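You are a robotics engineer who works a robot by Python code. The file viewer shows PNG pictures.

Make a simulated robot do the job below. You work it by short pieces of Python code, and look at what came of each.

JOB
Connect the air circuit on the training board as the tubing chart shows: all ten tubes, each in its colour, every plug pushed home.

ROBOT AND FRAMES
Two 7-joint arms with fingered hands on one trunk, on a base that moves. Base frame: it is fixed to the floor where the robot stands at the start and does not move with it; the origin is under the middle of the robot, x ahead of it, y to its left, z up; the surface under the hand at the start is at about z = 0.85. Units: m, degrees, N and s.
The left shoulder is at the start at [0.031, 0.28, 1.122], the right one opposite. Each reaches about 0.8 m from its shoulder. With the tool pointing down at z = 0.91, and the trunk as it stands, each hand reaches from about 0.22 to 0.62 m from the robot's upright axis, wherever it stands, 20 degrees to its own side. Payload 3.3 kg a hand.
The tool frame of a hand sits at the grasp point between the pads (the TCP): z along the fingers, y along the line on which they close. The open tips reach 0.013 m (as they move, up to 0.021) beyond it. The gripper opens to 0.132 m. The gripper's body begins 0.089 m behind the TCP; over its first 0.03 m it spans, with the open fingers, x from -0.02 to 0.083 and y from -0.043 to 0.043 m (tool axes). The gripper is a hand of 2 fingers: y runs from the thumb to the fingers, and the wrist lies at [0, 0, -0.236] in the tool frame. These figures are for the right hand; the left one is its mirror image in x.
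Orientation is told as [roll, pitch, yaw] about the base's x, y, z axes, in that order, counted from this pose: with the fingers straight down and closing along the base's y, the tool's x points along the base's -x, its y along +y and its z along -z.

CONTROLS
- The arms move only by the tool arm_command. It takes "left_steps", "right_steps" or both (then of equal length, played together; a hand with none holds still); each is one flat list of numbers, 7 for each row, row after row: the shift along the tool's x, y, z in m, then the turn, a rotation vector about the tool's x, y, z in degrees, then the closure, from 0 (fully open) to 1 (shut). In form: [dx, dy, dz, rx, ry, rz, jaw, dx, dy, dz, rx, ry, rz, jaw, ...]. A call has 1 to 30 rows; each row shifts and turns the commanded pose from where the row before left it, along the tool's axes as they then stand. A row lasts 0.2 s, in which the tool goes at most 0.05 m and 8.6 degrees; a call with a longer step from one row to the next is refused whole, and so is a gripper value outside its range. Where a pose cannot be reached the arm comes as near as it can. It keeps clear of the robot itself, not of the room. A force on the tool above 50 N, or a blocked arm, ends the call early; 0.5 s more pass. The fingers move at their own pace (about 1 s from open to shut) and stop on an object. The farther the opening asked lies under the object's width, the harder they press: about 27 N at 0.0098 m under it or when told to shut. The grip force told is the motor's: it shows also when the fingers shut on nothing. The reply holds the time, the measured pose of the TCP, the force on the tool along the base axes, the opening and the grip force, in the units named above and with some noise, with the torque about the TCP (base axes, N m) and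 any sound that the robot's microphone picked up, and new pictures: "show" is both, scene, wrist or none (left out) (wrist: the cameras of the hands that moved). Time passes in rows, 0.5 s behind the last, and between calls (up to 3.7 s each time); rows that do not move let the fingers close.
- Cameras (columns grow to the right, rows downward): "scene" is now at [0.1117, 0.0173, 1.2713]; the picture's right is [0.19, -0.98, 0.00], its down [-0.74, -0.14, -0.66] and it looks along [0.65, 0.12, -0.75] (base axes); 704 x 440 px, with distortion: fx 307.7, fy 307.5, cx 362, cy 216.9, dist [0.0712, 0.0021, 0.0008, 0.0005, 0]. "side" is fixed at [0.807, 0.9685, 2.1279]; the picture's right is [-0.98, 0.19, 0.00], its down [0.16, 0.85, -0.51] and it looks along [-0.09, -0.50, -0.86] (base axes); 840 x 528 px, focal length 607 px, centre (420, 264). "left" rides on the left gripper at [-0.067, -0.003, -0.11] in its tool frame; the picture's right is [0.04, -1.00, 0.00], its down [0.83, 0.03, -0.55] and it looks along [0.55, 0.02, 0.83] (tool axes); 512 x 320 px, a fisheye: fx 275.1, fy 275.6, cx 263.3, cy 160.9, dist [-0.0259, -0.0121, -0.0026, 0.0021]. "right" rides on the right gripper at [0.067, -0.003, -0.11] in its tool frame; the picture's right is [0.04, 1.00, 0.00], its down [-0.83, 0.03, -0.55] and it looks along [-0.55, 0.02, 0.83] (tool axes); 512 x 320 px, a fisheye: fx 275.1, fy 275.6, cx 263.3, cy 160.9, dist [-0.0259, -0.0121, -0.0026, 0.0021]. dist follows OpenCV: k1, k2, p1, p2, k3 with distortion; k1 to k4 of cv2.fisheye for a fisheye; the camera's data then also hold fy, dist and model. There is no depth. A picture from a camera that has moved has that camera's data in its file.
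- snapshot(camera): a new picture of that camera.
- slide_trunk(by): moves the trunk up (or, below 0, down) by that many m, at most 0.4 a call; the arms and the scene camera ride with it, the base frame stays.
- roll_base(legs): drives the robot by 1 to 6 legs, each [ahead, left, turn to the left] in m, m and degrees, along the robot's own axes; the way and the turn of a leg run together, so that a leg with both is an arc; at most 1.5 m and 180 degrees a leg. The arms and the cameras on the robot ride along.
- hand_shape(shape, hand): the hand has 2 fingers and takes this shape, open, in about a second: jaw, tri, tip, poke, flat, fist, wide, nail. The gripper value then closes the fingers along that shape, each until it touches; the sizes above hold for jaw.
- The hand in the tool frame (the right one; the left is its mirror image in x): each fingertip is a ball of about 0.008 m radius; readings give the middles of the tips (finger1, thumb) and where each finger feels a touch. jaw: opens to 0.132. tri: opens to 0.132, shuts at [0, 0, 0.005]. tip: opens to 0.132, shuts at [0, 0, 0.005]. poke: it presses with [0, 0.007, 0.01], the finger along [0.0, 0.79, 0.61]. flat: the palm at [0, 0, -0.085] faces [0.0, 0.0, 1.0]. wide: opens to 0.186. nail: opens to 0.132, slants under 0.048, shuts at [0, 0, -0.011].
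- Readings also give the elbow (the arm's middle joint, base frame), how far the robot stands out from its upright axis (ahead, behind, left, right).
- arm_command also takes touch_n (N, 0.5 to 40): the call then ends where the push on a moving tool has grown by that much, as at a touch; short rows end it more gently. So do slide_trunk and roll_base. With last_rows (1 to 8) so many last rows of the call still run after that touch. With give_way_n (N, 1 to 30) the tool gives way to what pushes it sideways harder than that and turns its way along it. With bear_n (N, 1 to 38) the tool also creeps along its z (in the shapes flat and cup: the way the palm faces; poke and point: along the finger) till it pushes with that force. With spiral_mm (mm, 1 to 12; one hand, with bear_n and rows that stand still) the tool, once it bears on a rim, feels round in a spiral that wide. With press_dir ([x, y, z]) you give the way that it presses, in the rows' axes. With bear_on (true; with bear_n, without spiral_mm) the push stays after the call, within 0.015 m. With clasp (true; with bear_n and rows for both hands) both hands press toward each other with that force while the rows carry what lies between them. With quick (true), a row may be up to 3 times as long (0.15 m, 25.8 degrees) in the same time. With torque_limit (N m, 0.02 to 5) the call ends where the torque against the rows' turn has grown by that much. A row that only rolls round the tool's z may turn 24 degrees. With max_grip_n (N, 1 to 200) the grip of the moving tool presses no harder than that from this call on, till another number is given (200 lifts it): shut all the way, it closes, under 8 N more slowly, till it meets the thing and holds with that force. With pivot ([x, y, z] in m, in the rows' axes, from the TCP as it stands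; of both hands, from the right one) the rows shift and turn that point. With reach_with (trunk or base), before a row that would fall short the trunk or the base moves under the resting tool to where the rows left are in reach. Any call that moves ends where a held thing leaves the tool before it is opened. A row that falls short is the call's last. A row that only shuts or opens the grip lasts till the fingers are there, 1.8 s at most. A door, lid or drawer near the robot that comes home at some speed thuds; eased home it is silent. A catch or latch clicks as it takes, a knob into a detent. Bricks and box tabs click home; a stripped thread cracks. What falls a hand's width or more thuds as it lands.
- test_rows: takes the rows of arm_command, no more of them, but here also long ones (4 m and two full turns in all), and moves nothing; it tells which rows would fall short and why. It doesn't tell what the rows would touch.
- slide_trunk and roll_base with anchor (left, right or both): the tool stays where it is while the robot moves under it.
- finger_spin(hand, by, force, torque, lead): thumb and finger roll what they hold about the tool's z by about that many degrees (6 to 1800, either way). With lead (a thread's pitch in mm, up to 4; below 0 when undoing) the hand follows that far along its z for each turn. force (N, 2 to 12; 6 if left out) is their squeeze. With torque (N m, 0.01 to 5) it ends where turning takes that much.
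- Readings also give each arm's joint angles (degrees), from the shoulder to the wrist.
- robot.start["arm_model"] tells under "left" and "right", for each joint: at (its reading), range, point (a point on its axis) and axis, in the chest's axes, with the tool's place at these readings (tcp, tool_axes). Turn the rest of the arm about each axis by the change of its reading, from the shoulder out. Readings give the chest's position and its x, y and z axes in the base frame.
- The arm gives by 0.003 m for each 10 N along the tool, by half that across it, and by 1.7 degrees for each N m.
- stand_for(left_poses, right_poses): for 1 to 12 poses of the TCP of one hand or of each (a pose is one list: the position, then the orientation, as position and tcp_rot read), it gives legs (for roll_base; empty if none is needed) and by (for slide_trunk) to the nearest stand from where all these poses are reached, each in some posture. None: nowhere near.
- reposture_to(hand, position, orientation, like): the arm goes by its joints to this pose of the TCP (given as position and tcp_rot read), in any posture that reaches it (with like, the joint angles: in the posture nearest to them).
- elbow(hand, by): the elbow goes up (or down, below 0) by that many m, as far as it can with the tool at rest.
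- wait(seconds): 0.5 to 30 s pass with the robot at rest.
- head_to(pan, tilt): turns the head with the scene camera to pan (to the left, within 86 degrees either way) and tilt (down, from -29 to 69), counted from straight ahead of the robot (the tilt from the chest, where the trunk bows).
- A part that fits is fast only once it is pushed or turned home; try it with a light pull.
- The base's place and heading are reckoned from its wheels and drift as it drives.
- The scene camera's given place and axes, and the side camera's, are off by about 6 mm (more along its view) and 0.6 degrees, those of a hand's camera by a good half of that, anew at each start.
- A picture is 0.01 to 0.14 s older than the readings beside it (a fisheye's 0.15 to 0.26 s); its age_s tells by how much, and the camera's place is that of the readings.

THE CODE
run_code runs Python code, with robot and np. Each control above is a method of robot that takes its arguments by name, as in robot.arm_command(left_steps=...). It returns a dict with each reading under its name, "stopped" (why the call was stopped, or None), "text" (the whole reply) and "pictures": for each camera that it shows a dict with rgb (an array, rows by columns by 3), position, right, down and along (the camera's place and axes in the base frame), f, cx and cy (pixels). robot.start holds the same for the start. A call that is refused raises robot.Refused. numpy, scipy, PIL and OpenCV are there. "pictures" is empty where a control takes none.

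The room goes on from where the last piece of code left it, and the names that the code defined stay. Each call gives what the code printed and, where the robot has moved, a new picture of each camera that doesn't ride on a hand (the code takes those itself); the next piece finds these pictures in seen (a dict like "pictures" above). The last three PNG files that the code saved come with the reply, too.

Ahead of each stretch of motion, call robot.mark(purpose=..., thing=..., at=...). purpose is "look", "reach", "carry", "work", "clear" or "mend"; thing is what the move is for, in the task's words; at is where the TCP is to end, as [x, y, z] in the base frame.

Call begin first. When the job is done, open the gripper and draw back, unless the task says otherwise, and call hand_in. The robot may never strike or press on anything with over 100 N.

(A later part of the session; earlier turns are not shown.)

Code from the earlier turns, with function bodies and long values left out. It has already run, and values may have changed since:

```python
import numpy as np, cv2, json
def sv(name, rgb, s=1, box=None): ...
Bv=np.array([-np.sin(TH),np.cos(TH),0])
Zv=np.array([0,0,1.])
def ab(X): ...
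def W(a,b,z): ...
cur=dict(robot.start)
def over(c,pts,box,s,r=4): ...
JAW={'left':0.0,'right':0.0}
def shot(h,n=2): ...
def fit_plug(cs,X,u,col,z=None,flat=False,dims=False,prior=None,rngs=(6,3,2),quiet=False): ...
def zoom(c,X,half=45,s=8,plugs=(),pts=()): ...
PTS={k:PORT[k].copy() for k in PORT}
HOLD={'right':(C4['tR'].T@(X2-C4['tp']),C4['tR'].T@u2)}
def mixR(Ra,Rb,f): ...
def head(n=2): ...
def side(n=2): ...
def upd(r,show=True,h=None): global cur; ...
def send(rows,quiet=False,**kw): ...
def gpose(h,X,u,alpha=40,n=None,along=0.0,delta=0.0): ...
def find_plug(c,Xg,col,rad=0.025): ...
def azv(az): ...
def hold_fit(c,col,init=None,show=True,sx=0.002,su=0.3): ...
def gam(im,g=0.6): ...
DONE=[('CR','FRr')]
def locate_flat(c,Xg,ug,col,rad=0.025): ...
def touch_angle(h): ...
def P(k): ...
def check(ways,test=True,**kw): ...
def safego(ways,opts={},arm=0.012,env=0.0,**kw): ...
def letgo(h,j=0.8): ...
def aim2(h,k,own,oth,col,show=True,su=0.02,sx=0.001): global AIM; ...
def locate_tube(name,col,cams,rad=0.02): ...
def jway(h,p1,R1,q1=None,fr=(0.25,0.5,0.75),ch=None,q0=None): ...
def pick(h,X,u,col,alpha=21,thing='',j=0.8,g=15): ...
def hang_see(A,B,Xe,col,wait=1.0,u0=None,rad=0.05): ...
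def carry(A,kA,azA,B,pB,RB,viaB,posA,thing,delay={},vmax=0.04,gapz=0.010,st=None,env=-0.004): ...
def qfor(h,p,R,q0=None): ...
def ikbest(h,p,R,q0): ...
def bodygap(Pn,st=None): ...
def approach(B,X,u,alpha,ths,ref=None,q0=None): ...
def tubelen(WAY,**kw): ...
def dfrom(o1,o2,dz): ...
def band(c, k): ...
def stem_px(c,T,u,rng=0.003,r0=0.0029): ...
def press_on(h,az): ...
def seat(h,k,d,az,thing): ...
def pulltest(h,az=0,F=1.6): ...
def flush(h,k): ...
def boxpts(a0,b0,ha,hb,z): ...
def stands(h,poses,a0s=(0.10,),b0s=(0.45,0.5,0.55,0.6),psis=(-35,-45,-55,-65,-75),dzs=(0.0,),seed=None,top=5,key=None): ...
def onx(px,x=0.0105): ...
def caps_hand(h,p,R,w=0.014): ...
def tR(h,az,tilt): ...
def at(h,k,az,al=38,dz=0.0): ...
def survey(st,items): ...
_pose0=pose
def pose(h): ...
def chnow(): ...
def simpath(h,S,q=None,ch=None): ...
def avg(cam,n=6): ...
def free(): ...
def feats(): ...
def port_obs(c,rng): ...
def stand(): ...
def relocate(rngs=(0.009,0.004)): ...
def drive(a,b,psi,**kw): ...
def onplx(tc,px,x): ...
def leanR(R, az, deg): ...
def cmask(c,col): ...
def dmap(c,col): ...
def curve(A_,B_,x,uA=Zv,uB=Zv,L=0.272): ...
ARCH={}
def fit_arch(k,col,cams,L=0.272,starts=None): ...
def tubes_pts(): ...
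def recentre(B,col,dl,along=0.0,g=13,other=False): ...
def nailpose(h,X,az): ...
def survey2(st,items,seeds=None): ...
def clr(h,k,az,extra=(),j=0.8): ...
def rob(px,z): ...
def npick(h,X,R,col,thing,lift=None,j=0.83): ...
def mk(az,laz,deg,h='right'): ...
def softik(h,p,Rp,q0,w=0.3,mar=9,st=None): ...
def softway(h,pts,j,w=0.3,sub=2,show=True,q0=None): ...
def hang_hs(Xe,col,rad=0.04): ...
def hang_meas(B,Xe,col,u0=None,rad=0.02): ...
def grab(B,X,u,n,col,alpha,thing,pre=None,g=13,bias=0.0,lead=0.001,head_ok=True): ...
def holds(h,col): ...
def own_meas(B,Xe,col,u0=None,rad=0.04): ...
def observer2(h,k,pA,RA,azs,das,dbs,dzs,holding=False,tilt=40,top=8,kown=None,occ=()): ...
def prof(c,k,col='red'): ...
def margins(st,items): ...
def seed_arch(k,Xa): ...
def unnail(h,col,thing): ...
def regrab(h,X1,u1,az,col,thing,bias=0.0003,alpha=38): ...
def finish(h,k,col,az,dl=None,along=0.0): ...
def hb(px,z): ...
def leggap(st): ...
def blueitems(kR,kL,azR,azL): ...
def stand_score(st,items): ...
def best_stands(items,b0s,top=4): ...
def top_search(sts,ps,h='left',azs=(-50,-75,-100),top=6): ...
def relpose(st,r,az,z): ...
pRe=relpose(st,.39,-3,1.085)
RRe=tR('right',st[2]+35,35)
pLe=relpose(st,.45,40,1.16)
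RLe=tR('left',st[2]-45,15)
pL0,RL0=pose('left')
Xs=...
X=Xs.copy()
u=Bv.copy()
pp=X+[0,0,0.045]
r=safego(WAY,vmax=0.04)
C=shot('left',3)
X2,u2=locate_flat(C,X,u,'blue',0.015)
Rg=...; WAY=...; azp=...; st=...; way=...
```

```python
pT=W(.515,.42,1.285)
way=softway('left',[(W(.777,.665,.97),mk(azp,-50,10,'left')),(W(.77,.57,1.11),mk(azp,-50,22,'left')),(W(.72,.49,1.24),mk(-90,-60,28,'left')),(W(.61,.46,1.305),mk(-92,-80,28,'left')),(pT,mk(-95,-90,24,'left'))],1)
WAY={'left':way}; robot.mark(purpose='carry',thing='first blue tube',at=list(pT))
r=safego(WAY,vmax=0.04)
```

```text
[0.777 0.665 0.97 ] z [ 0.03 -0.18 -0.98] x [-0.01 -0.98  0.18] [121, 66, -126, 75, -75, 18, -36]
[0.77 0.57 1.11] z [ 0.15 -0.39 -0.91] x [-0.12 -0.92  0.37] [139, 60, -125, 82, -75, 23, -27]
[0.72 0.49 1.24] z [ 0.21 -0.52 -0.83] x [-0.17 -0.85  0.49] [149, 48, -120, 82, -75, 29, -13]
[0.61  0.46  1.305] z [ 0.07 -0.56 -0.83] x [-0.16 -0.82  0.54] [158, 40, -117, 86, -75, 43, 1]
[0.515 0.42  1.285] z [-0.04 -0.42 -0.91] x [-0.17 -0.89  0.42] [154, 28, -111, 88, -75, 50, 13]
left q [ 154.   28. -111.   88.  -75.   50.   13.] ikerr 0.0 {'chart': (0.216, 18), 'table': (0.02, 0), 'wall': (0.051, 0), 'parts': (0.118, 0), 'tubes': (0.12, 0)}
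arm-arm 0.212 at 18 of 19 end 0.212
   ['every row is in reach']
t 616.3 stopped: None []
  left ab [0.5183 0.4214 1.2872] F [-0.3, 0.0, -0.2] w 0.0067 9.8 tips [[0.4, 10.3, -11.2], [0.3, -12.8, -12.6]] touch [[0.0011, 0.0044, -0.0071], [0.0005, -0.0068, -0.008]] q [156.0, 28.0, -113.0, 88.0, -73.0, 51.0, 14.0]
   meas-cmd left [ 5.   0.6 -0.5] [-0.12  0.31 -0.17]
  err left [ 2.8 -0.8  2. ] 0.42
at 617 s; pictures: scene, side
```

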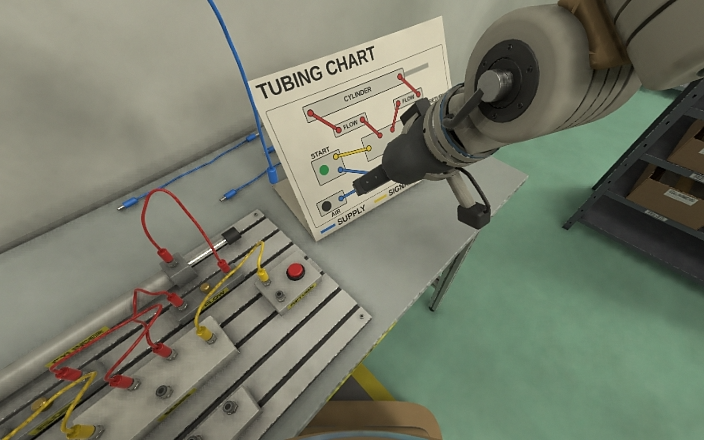

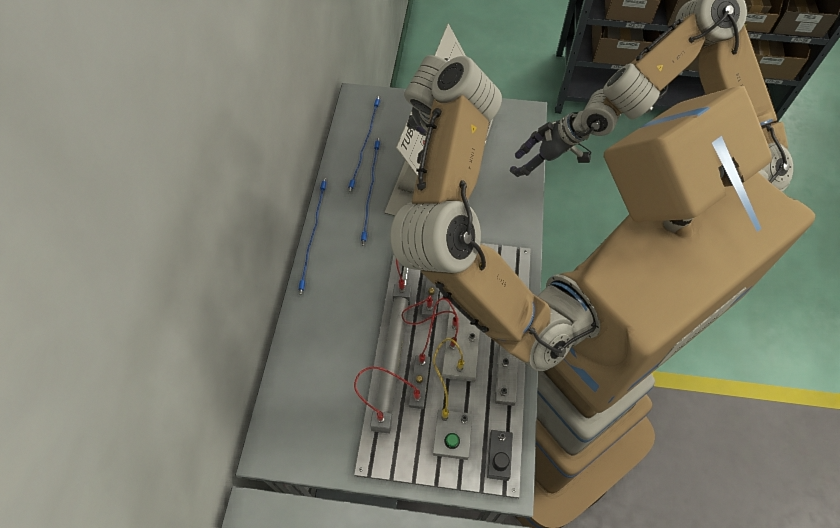

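```python
robot.mark(purpose='carry',thing='first blue tube (base to the manifold)',at=list(W(.35,.72,1.285)))
r=drive(-.085,.68,-20); H=relocate(); t1,CA=holds('left','blue')
pl=pose('left'); Xe=pl[0]+0.055*azv(-70)+[0,0,-0.255]; CB=shot('right'); sv('b.png',np.hstack([over(CB,[Xe],(0,0,512,320),2),over(H,[Xe],(100,40,420,360),2)]))
```

```text
leg [-0.216 -0.021 26.102]
t 620.0 stopped: None []
  left ab [0.3545 0.7184 1.2868] F [-0.6, -0.5, 0.3] w 0.007 10.1 tips [[0.4, 10.3, -11.2], [0.3, -12.8, -12.6]] touch [[0.0009, 0.0043, -0.007], [0.0008, -0.0074, -0.0076]] q [156.0, 28.0, -113.0, 88.0, -73.0, 51.0, 14.0]
  right ab [0.2729 0.5282 1.0856] F [0.1, 0.3, 1.0] w 0.0259 0.1 tips [[0.6, 20.6, 5.2], [-0.5, -20.8, 5.6]] touch None q [129.0, 12.0, -102.0, 123.0, -59.0, -6.0, 79.0]
n 7 shift mm [2.  0.4] deg 0.36 res [0.4 1.7 2.8 1.5 1.3 0.3 1.1]
n 7 shift mm [-0.1  0.1] deg -0.01 res [0.4 1.8 2.8 1.6 1.2 0.3 1.2]
stand [ -0.081   0.677 -19.656]
left in tool [ 1.  -2.1 -7.1] alpha 90.5 side -0.4 delta -12.3 ahead -0.9 tip [-23.1  -2.2  -7.3]
n-offset 4.6 mm, tips 23.1 apart 10.1
at 625 s; pictures: scene, side, b.png
```

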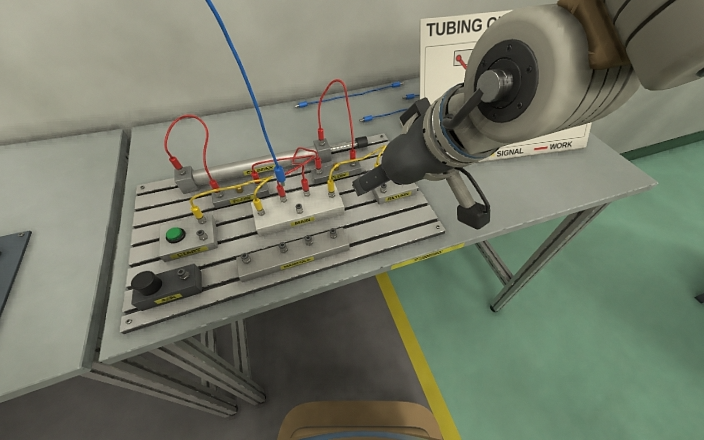

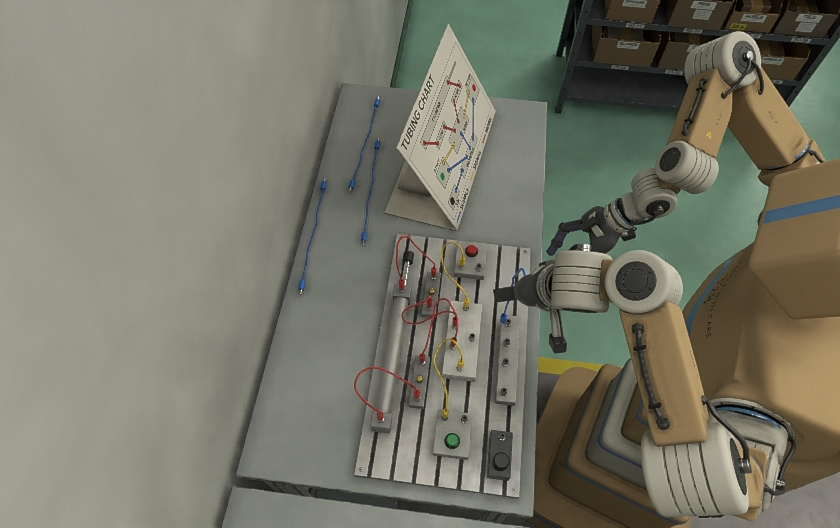

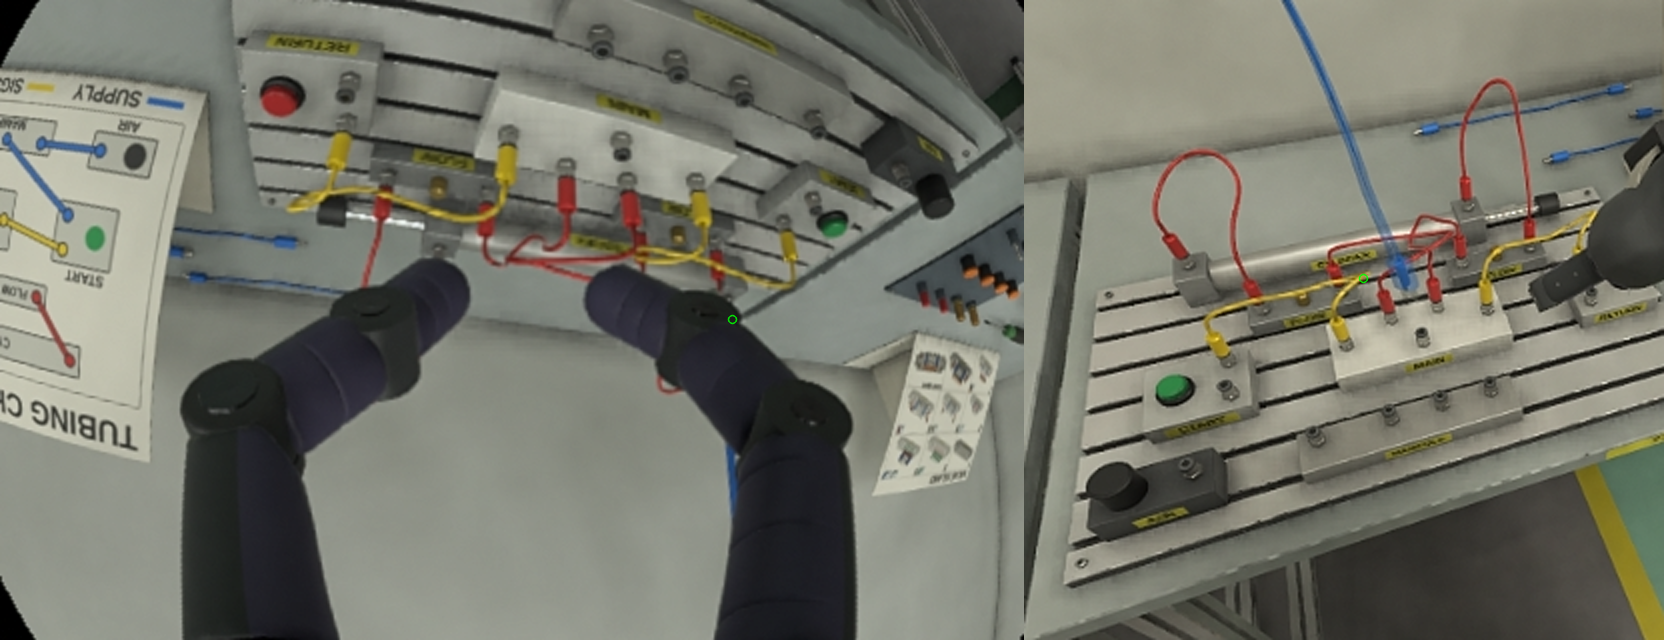

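```python
X0=hang_hs(Xe+W(0,-0.02,0),'blue',0.035)
n=azv(20); pg,Rg2=gpose('right',X0,-Zv,35,n=n)
robot.mark(purpose='reach',thing='first blue tube, free plug',at=list(pg))
r=safego({'right':[(pg-0.04*n+[0,0,0.012],Rg2,0.8)]},vmax=0.035)
X1,u1,Xt,ut=hang_meas('right',X0,'blue')
```

```text
[0.3681 0.6511 1.0453] [array([-0.4,  0.4]), array([-0.1, -0.4])]
right q [ 120.   -9. -100.   96.  -59.   -5.   70.] ikerr 0.0 {'chart': (0.33, 0), 'table': (0.198, 5), 'wall': (0.538, 5), 'parts': (0.149, 5), 'tubes': (0.149, 5)}
arm-arm 0.12 at 5 of 6 end 0.12
   ['every row is in reach']
t 627.3 stopped: None []
  right ab [0.327  0.6406 1.0621] F [0.4, -0.7, -0.6] w 0.0259 0.0 tips [[0.6, 20.6, 5.2], [-0.5, -20.8, 5.6]] touch None q [124.0, -10.0, -103.0, 98.0, -56.0, -4.0, 73.0]
   meas-cmd right [-0.   2.4 -0.7] [-0.05 -0.21 -0.4 ]
  err right [-0.   2.4 -0.7] 0.46
Traceback (most recent call last):
  File "code267", line 5, in <module>
    X1,u1,Xt,ut=hang_meas('right',X0,'blue')
                ~~~~~~~~~^^^^^^^^^^^^^^^^^^^
  File "code221", line 10, in hang_meas
    X1,u1,Xh,uh,Xt,ut=hang_fit(CB,H,X0,u0,col); sv('a.png',np.hstack([zoom(CB,X1,45,6,[(X1,u1)]),zoom(H,Xt,30,9,[(Xh,uh)])])); return X1,u1,Xt,ut
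                      ~~~~~~~~^^^^^^^^^^^^^^^^
  File "code97", line 5, in hang_fit
    Xh,uh=fit_plug([H],X,u1,col,prior=lambda x,v:np.r_[(v-u1)/0.3,(np.linalg.norm(x-H['position'])-np.linalg.norm(X-H['position']))/0.002],rngs=(4,3,2),quiet=True)
          ~~~~~~~~^^^^^^^^^^^^^^^^^^^^^^^^^^^^^^^^^^^^^^^^^^^^^^^^^^^^^^^^^^^^^^^^^^^^^^^^^^^^^^^^^^^^^^^^^^^^^^^^^^^^^^^^^^^^^^^^^^^^^^^^^^^^^^^^^^^^^^^^^^^^^^^^^
  File "code15", line 50, in fit_plug
    s=least_squares(f,np.zeros(7),loss='soft_l1',diff_step=None); X,u,r,L=un(s.x)
ValueError: Residuals are not finite in the initial point.
at 627 s; pictures: scene, side
```

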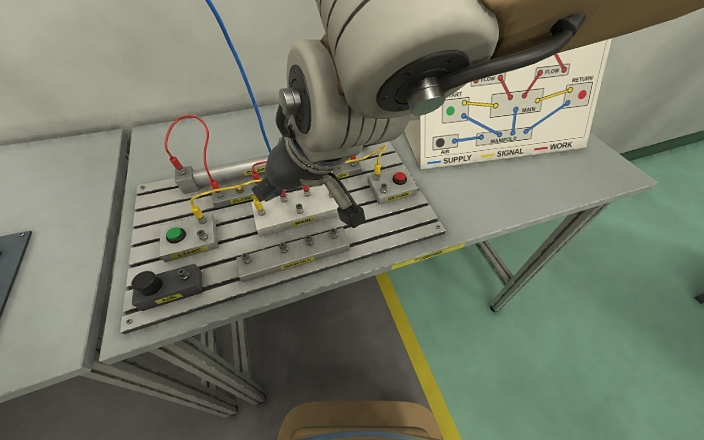

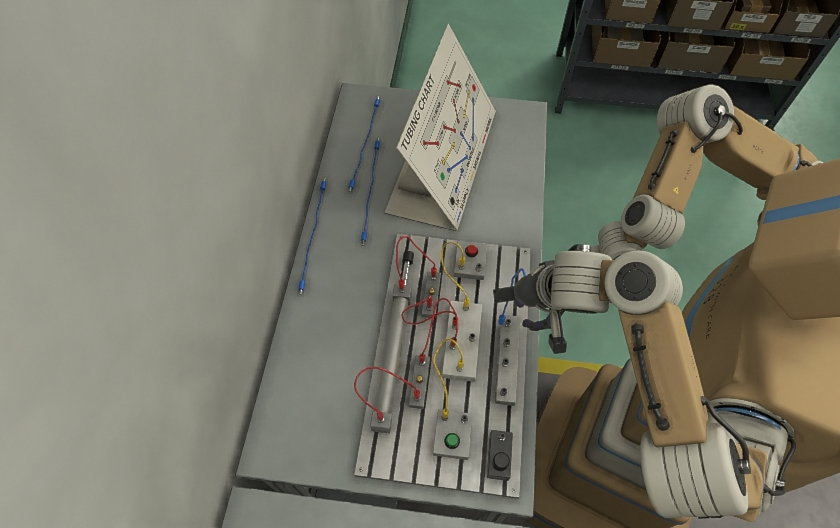

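```python
def own_side(B,Xe,col,u0=None,rad=0.03):
    u0=-Zv if u0 is None else u0
    CB=shot(B,1); X0=find_plug(CB,Xe,col,rad); X1,u1=fit_plug([CB],X0,u0,col,prior=lambda x,v:(v-u0)/0.2,quiet=True); S_=side(2)
    print('own',ab(X1),ab(u1)); sv('a.png',np.hstack([zoom(CB,X1,60,5,[(X1,u1)]),zoom(S_,X1,20,15,[(X1,u1)])])); return X1,u1
X1,u1=own_side('right',X0,'blue')
```

```text
own [0.3706 0.654  1.0434] [ 0.0511  0.0367 -0.998 ]
at 627 s; pictures: a.png
```

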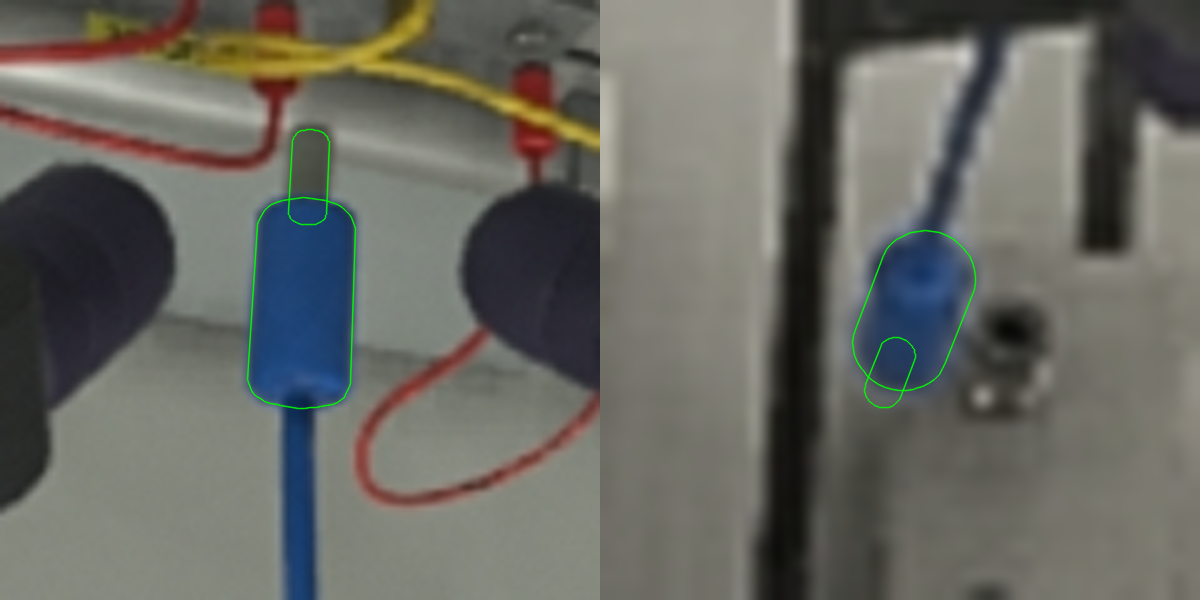

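```python
ug=u1*0.6-Zv*0.4; ug/=np.linalg.norm(ug); n=azv(20); n=n-(n@ug)*ug; n/=np.linalg.norm(n)
ok=grab('right',X1,ug,n,'blue',35,'first blue tube, free plug',bias=0.0005,lead=0.0,head_ok=False); print(ok)
```

```text
t 628.7 stopped: None []
  right ab [0.3669 0.6543 1.0506] F [0.2, 0.6, -0.1] w 0.0259 0.1 tips [[0.6, 20.6, 5.2], [-0.5, -20.8, 5.6]] touch None q [120.0, -13.0, -106.0, 87.0, -51.0, -4.0, 66.0]
   meas-cmd right [0.  1.4 0.5] [ 0.06 -0.14 -0.24]
  err right [-0.1 -0.7  1. ] 0.21
right in tool [0.5 0.1 5.4] alpha 34.9 side 0.2 delta -0.3 ahead 0.5 tip [14.3  0.2 25.2]
delta by head -3.6 [array([-0.8,  0.5]), array([-0.1,  0.2])]
shift [0. 0. 0.]
t 630.8 stopped: None []
  right ab [0.3669 0.6543 1.0506] F [0.0, 0.8, -0.2] w 0.01 6.0 tips [[-0.2, 12.9, 5.4], [0.1, -11.6, 4.1]] touch [[0.0006, 0.0078, 0.0038], [0.0007, -0.0057, 0.0041]] q [120.0, -13.0, -106.0, 87.0, -51.0, -5.0, 66.0]
   meas-cmd right [0.  1.5 0.5] [ 0.05 -0.16 -0.24]
right in tool [0.9 0.7 4.2] alpha 34.2 side -0.9 delta -1.3 ahead -0.3 tip [14.5  0.3 24.1]
n-offset -1.0 mm, tips 24.5 apart
False
at 631 s; pictures: scene, side, b.png
```

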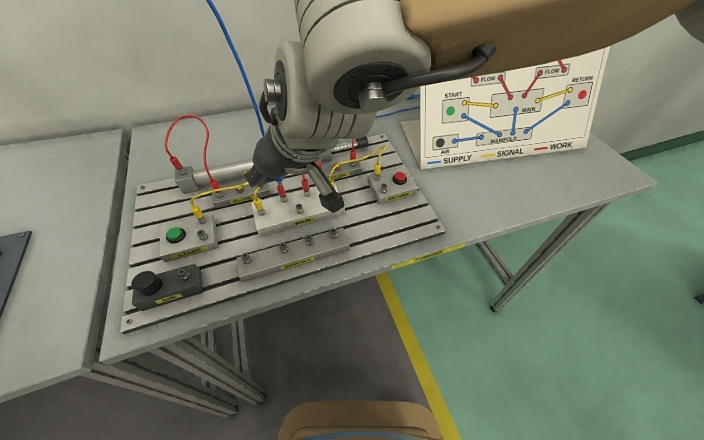

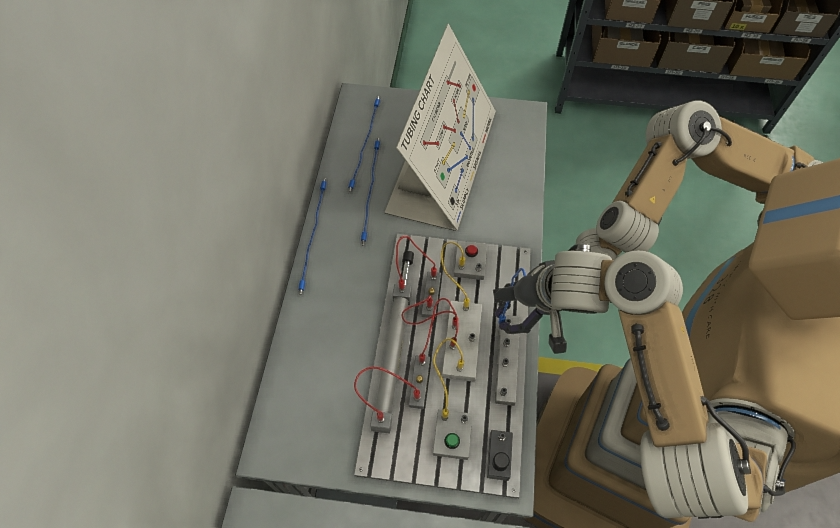

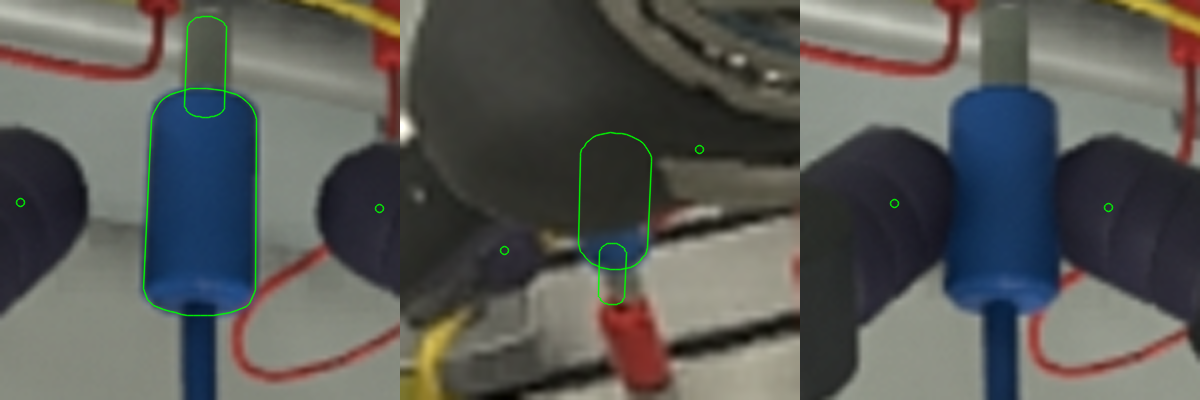

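```python
robot.mark(purpose='mend',thing='first blue tube, free plug (centre the pinch)',at=list(pose('right')[0]))
t=recentre('right','blue',-0.0024,along=0.0,g=13); sv('a.png',gam(t)); print(cur['right_finger_force'])
```

```text
t 633.5 stopped: None []
  right ab [0.3652 0.6516 1.0503] F [0.3, 0.0, 0.1] w 0.009 10.7 tips [[-0.6, 12.7, 4.1], [0.1, -11.6, 4.1]] touch [[-0.0014, 0.0069, 0.0051], [-0.0007, -0.0065, 0.0048]] q [120.0, -13.0, -106.0, 88.0, -51.0, -5.0, 66.0]
   meas-cmd right [0.6 1.  1.2] [ 0.12 -0.07 -0.27]
right in tool [-2.4  0.1  7. ] alpha 34.2 side -0.6 delta 3.0 ahead 0.2 tip [11.2 -0.1 26.9]
n-offset 1.1 mm, tips 24.3 apart
10.7
at 634 s; pictures: scene, side, a.png
```

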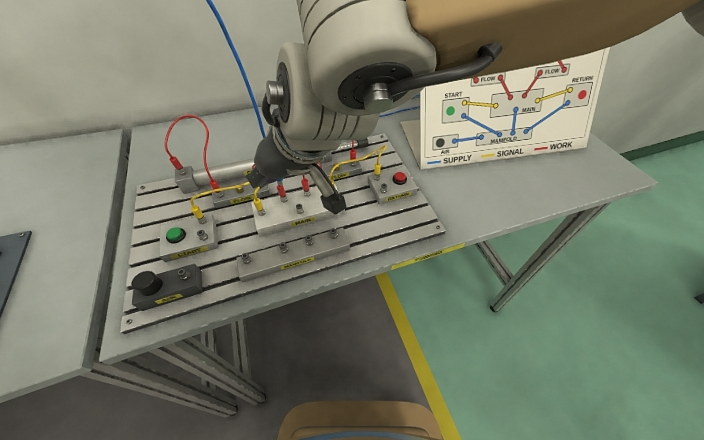

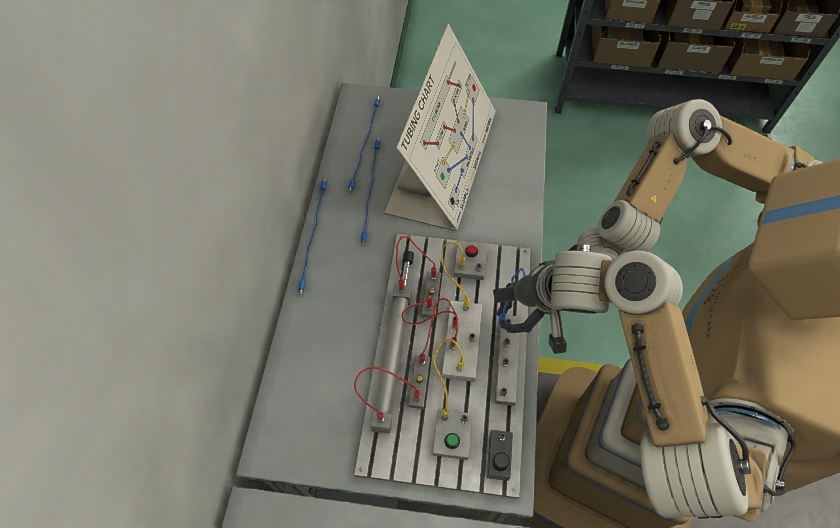

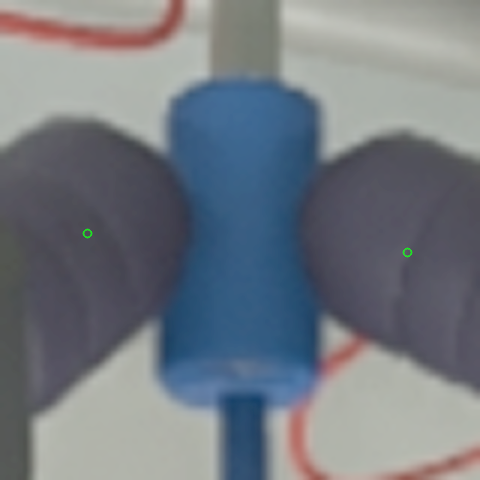

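```python
def recentre(B,col,dl,along=0.0,g=13,tol=0.0006):
    X1,u1=HOLD[B]; nt=np.cross(u1,[0,1,0]); nt*=np.sign(nt[2]); sh=nt*dl+along*u1; p0=np.array(cur[B+'_position']); R=_pose0(B)[1]
    send({B:np.array([[0,0,0,0,0,0,0.86],list(sh)+[0,0,0,0.86],[0,0,0,0,0,0,0.86]])},quiet=True)
    got=(np.array(cur[B+'_position'])-p0)@(R@nt); print('moved %.1f of %.1f'%(got*1000,dl*1000)); rows=[]
    if abs(got-dl)>tol: rows=[list(nt*(dl-got)*0.8)+[0,0,0,0.86],[0,0,0,0,0,0,0.86]]
    send({B:np.array(rows+[[0,0,0,0,0,0,1.0]]*4)},max_grip_n=g); got=(np.array(cur[B+'_position'])-p0)@(R@nt); print('moved %.1f'%(got*1000))
    C=shot(B); HOLD[B]=(X1-sh,u1); X1,u1,tc=hold_fit(C,col,su=0.03,sx=0.005); HOLD[B]=(X1,u1); print(touch_angle(B),cur[B+'_finger_force']); return zoom(tc,X1,40,6,[],C['tips'])
t=recentre('right','blue',0.0014); sv('a.png',gam(t))
```

```text
moved 0.7 of 1.4
t 636.8 stopped: None []
  right ab [0.3656 0.6525 1.0493] F [-0.5, 0.2, 0.4] w 0.0092 12.8 tips [[-0.6, 10.8, 5.3], [-0.6, -12.4, 4.3]] touch [[-0.0013, 0.0059, 0.0048], [-0.0011, -0.0065, 0.0048]] q [120.0, -13.0, -106.0, 87.0, -51.0, -5.0, 66.0]
   meas-cmd right [-0.   0.3 -0.2] [ 0.09 -0.09 -0.29]
moved 0.6
right in tool [-1.5 -0.1  5.9] alpha 34.2 side -0.4 delta 1.7 ahead -0.3 tip [12.  -0.3 25.8]
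n-offset 0.5 mm, tips 23.2 apart 12.8
at 637 s; pictures: scene, side, a.png
```

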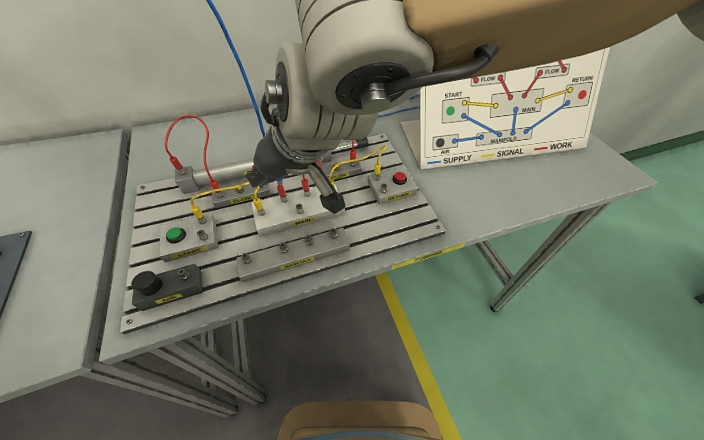

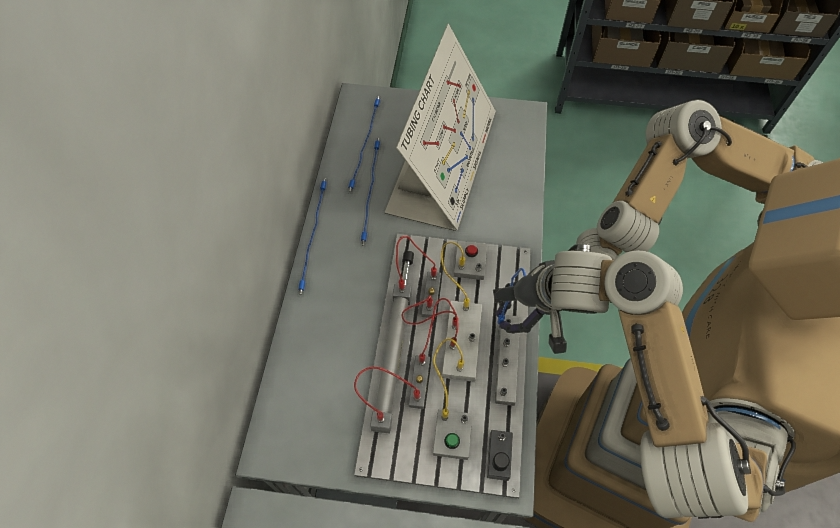

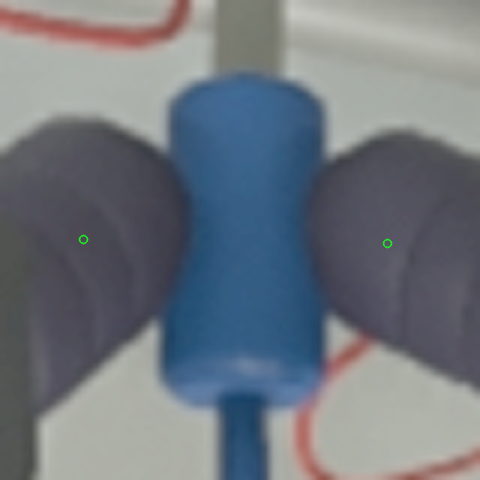

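```python
pR0,RR0=pose('right'); pL0,RL0=pose('left')
RRt=tR('right',22,14); RLb=tR('left',-70,52); pLb=W(.385,.575,1.02)
WAY={'right':[(W(.335,.565,1.11),mixR(RR0,RRt,.4),1),(W(.315,.525,1.19),mixR(RR0,RRt,.8),1),(W(.322,.545,1.238),RRt,1)],
     'left':[(W(.385,.72,1.19),mixR(RL0,RLb,.4),1),(W(.39,.655,1.08),mixR(RL0,RLb,.8),1),(pLb,RLb,1)]}
tubelen(WAY,vmax=0.035)
robot.mark(purpose='carry',thing='first blue tube (hang the first plug for a lengthwise grip)',at=list(pLb))
r=safego(WAY,vmax=0.035)
if r:
    t1,CA=holds('left','blue'); t2,_=holds('right','blue'); sv('b.png',np.hstack([t1,t2]))
    if cur['right_finger_force']>10: Xe=unnail('left','blue','first blue tube, first plug (lengthwise grip)')
```

```text
tube span now 0.224 max 0.224
left q [ 92.  39. -95. 115. -36. -21.  15.] ikerr 0.0 {'chart': (0.287, 11), 'table': (0.157, 11), 'wall': (0.454, 6), 'parts': (0.109, 11), 'tubes': (0.078, 11)}
right q [ 147.  -18. -127.   51.  -62.   69.   37.] ikerr 0.0 {'chart': (0.328, 4), 'table': (0.187, 0), 'wall': (0.504, 0), 'parts': (0.14, 0), 'tubes': (0.112, 0)}
arm-arm 0.101 at 0 of 12 end 0.128
   ["right hand would fall short: row 12 (row 12: the arm would meet the robot's body; short by 0.006 m and 1.0 degrees; another posture of the arm reaches the last pose; with reach_with the robot looks for a place from which the rows are in reach)"]
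NOT MOVED
at 637 s; pictures: scene, side
```

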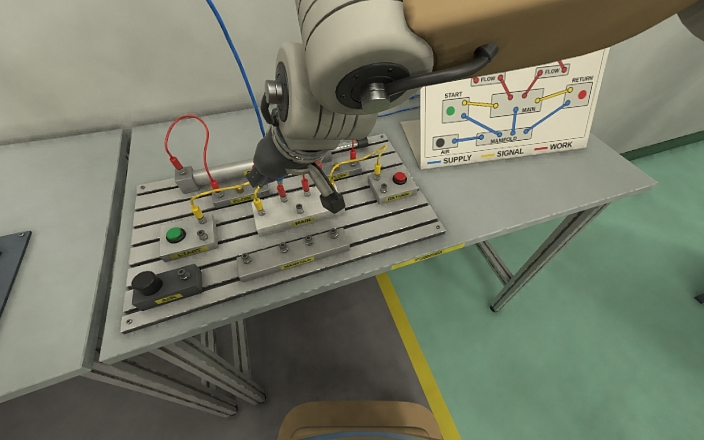

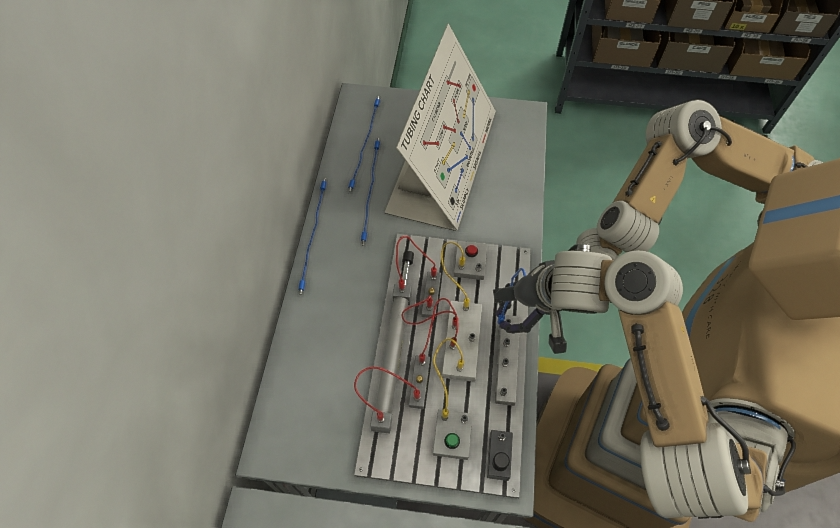

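```python
RRt=tR('right',30,17); pLb=W(.368,.545,1.015)
WAY={'right':[(W(.33,.55,1.11),mixR(RR0,RRt,.4),1),(W(.305,.495,1.19),mixR(RR0,RRt,.8),1),(W(.31,.505,1.232),RRt,1)],
     'left':[(W(.378,.70,1.19),mixR(RL0,RLb,.4),1),(W(.378,.63,1.08),mixR(RL0,RLb,.8),1),(pLb,RLb,1)]}
tubelen(WAY,vmax=0.035)
robot.mark(purpose='carry',thing='first blue tube (hang the first plug for a lengthwise grip)',at=list(pLb))
r=safego(WAY,vmax=0.035)
if r:
    t1,CA=holds('left','blue'); t2,_=holds('right','blue'); sv('b.png',np.hstack([t1,t2]))
    if cur['right_finger_force']>10: Xe=unnail('left','blue','first blue tube, first plug (lengthwise grip)')
```

```text
tube span now 0.223 max 0.223
left q [ 91.  32. -95. 113. -37. -25.  19.] ikerr 0.0 {'chart': (0.268, 11), 'table': (0.152, 11), 'wall': (0.463, 3), 'parts': (0.111, 11), 'tubes': (0.083, 11)}
right q [ 145.   -3. -114.   66.  -68.   54.   27.] ikerr 0.0 {'chart': (0.322, 4), 'table': (0.187, 0), 'wall': (0.504, 0), 'parts': (0.139, 0), 'tubes': (0.112, 0)}
arm-arm 0.09 at 4 of 12 end 0.136
   ['every row is in reach']
t 640.2 stopped: None []
  left ab [0.3669 0.5443 1.0155] F [0.3, 0.1, 0.0] w 0.0067 10.2 tips [[0.4, 10.3, -11.2], [0.0, -11.9, -11.9]] touch [[-0.0008, 0.0038, -0.0067], [-0.0004, -0.0068, -0.0091]] q [103.0, 30.0, -110.0, 115.0, -27.0, -24.0, 25.0]
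  right ab [0.3089 0.5062 1.234 ] F [-0.4, -0.2, -0.8] w 0.0091 12.8 tips [[-0.6, 10.8, 5.3], [-0.6, -12.4, 4.3]] touch [[-0.0013, 0.0056, 0.0047], [-0.0013, -0.0078, 0.0051]] q [146.0, -3.0, -114.0, 66.0, -69.0, 54.0, 27.0]
   meas-cmd right [-0.2 -0.6  1.1] [ 0.15 -0.06 -0.29]
   meas-cmd left [ 0.8 -0.8  1.6] [-0.19 -0.21 -0.08]
  err right [ 0.7 -0.8  1.6] 0.07
  err left [ 0.8 -0.8  1.6] 0.29
left in tool [ 1.1 -2.1 -6.5] alpha 90.1 side -1.2 delta -11.7 ahead -1.1 tip [-23.   -2.6  -6.6]
n-offset 3.7 mm, tips 22.2 apart 10.2
right in tool [-1.1 -0.2  5.4] alpha 35.1 side -1.3 delta 1.0 ahead -0.5 tip [12.8 -0.7 25.1]
n-offset 0.6 mm, tips 23.2 apart 12.8
at 644 s; pictures: scene, side, b.png
```

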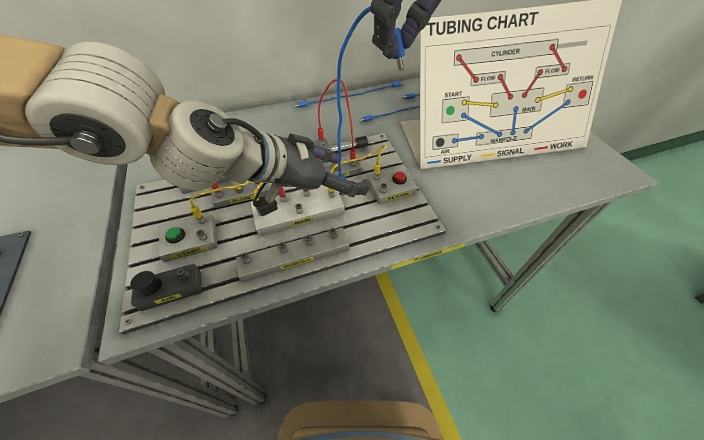

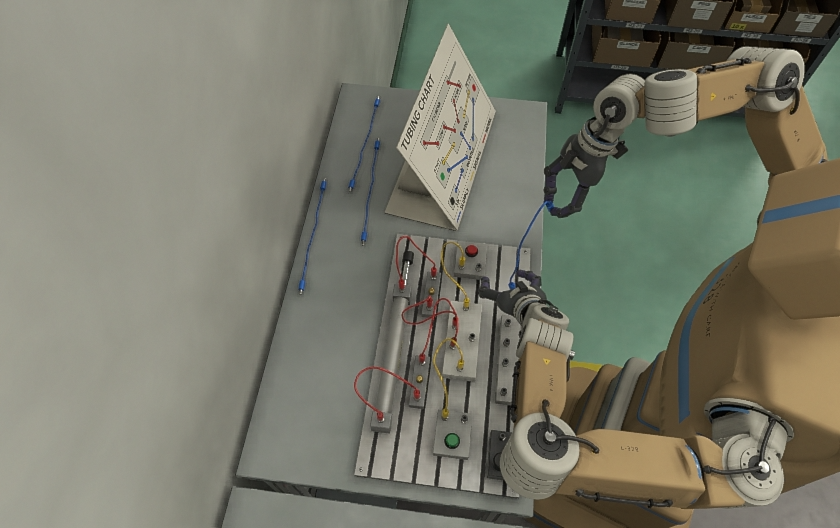

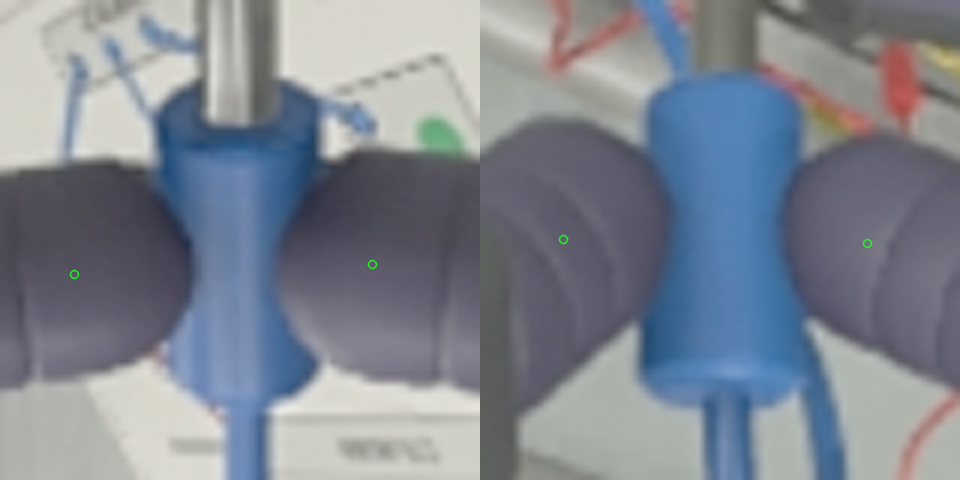

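```python
X1,u1=own_meas('left',Xe,'blue'); H=head(6); sv('b.png',over(H,[],(410,0,630,175),7))
```

```text
own [0.3514 0.5639 1.0148] [-0.271   0.0081 -0.9625]
at 644 s; pictures: a.png, b.png
```

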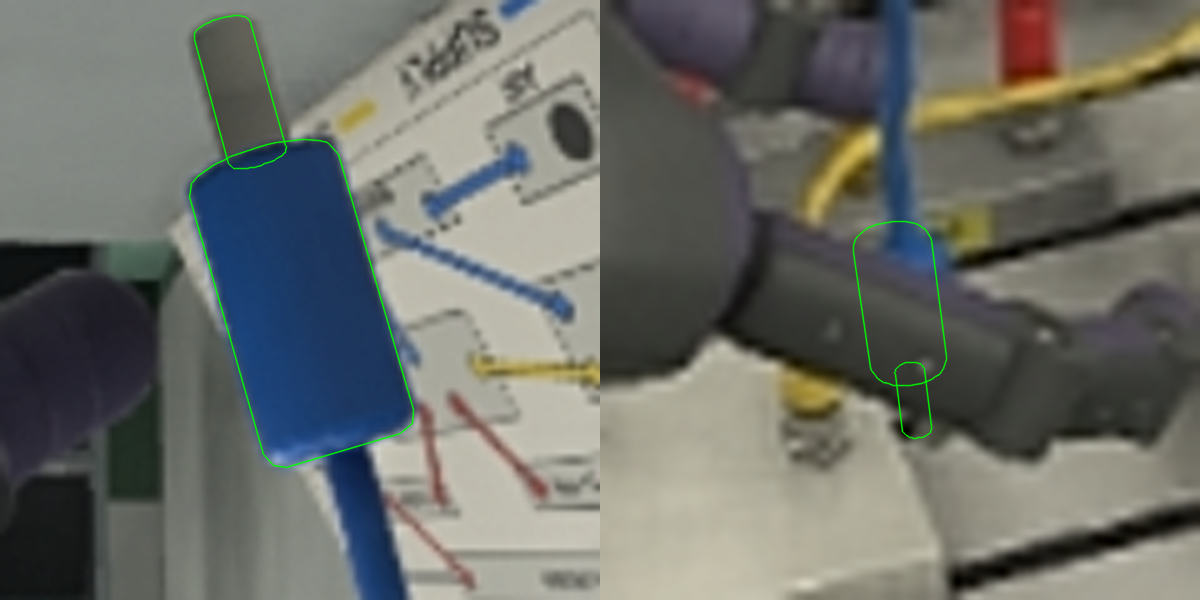

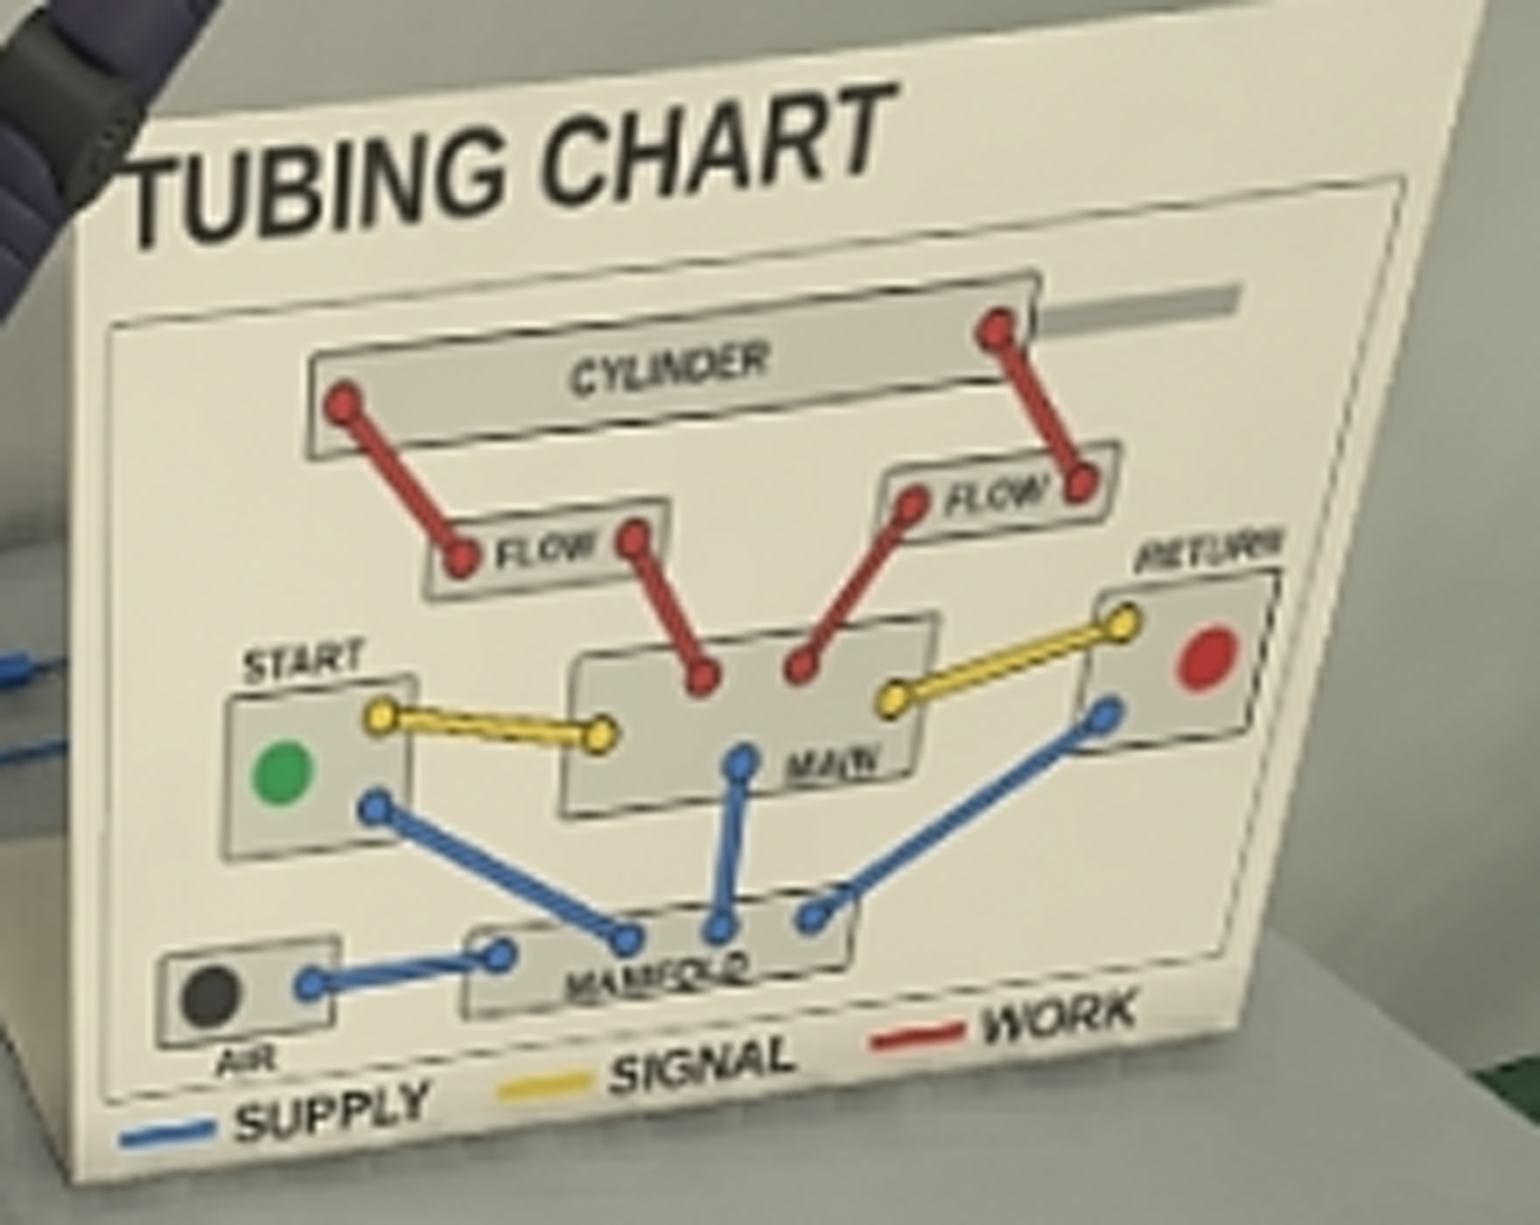

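```python
ok=regrab('left',X1,u1,-70,'blue','first blue tube, first plug',bias=-0.0007); print(ok)
t2,_=holds('right','blue'); sv('a.png',t2)
```

```text
t 645.8 stopped: None []
  left ab [0.3478 0.5679 1.0199] F [0.8, 0.8, 0.1] w 0.0261 0.1 tips [[0.0, 20.2, 4.7], [0.4, -21.7, 5.3]] touch None q [110.0, 25.0, -108.0, 101.0, -41.0, 11.0, 37.0]
   meas-cmd left [-0.4  1.   0.2] [0.18 0.17 0.36]
  err left [-0.4  1.   0.2] 0.44
left in tool [ 1.7 -0.8  8.5] alpha 37.4 side 0.1 delta 3.4 ahead 1.5 tip [-12.9  -0.8  27.6]
delta by head 0.4 [array([0.2, 0.5]), array([-0. ,  0.2])]
shift [2.1 0.  1.6]
t 648.2 stopped: None []
  left ab [0.3496 0.5643 1.0192] F [0.3, -0.4, 0.6] w 0.0103 13.4 tips [[0.4, 13.5, 4.9], [-0.2, -11.7, 4.1]] touch [[-0.0003, 0.0075, 0.0051], [-0.0003, -0.0052, 0.0035]] q [110.0, 25.0, -108.0, 100.0, -41.0, 11.0, 37.0]
   meas-cmd left [-1.6 -0.3  1. ] [0.2  0.11 0.37]
left in tool [-0.7  0.3  6.2] alpha 37.6 side -1.7 delta 0.1 ahead 1.2 tip [-15.4  -0.4  25.3]
n-offset -0.4 mm, tips 25.2 apart
True
right in tool [-1.5 -0.2  6. ] alpha 36.5 side -1.1 delta 1.7 ahead -0.3 tip [12.8 -0.7 25.4]
n-offset 0.6 mm, tips 23.2 apart 13.4
at 648 s; pictures: scene, side, b.png, a.png
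```

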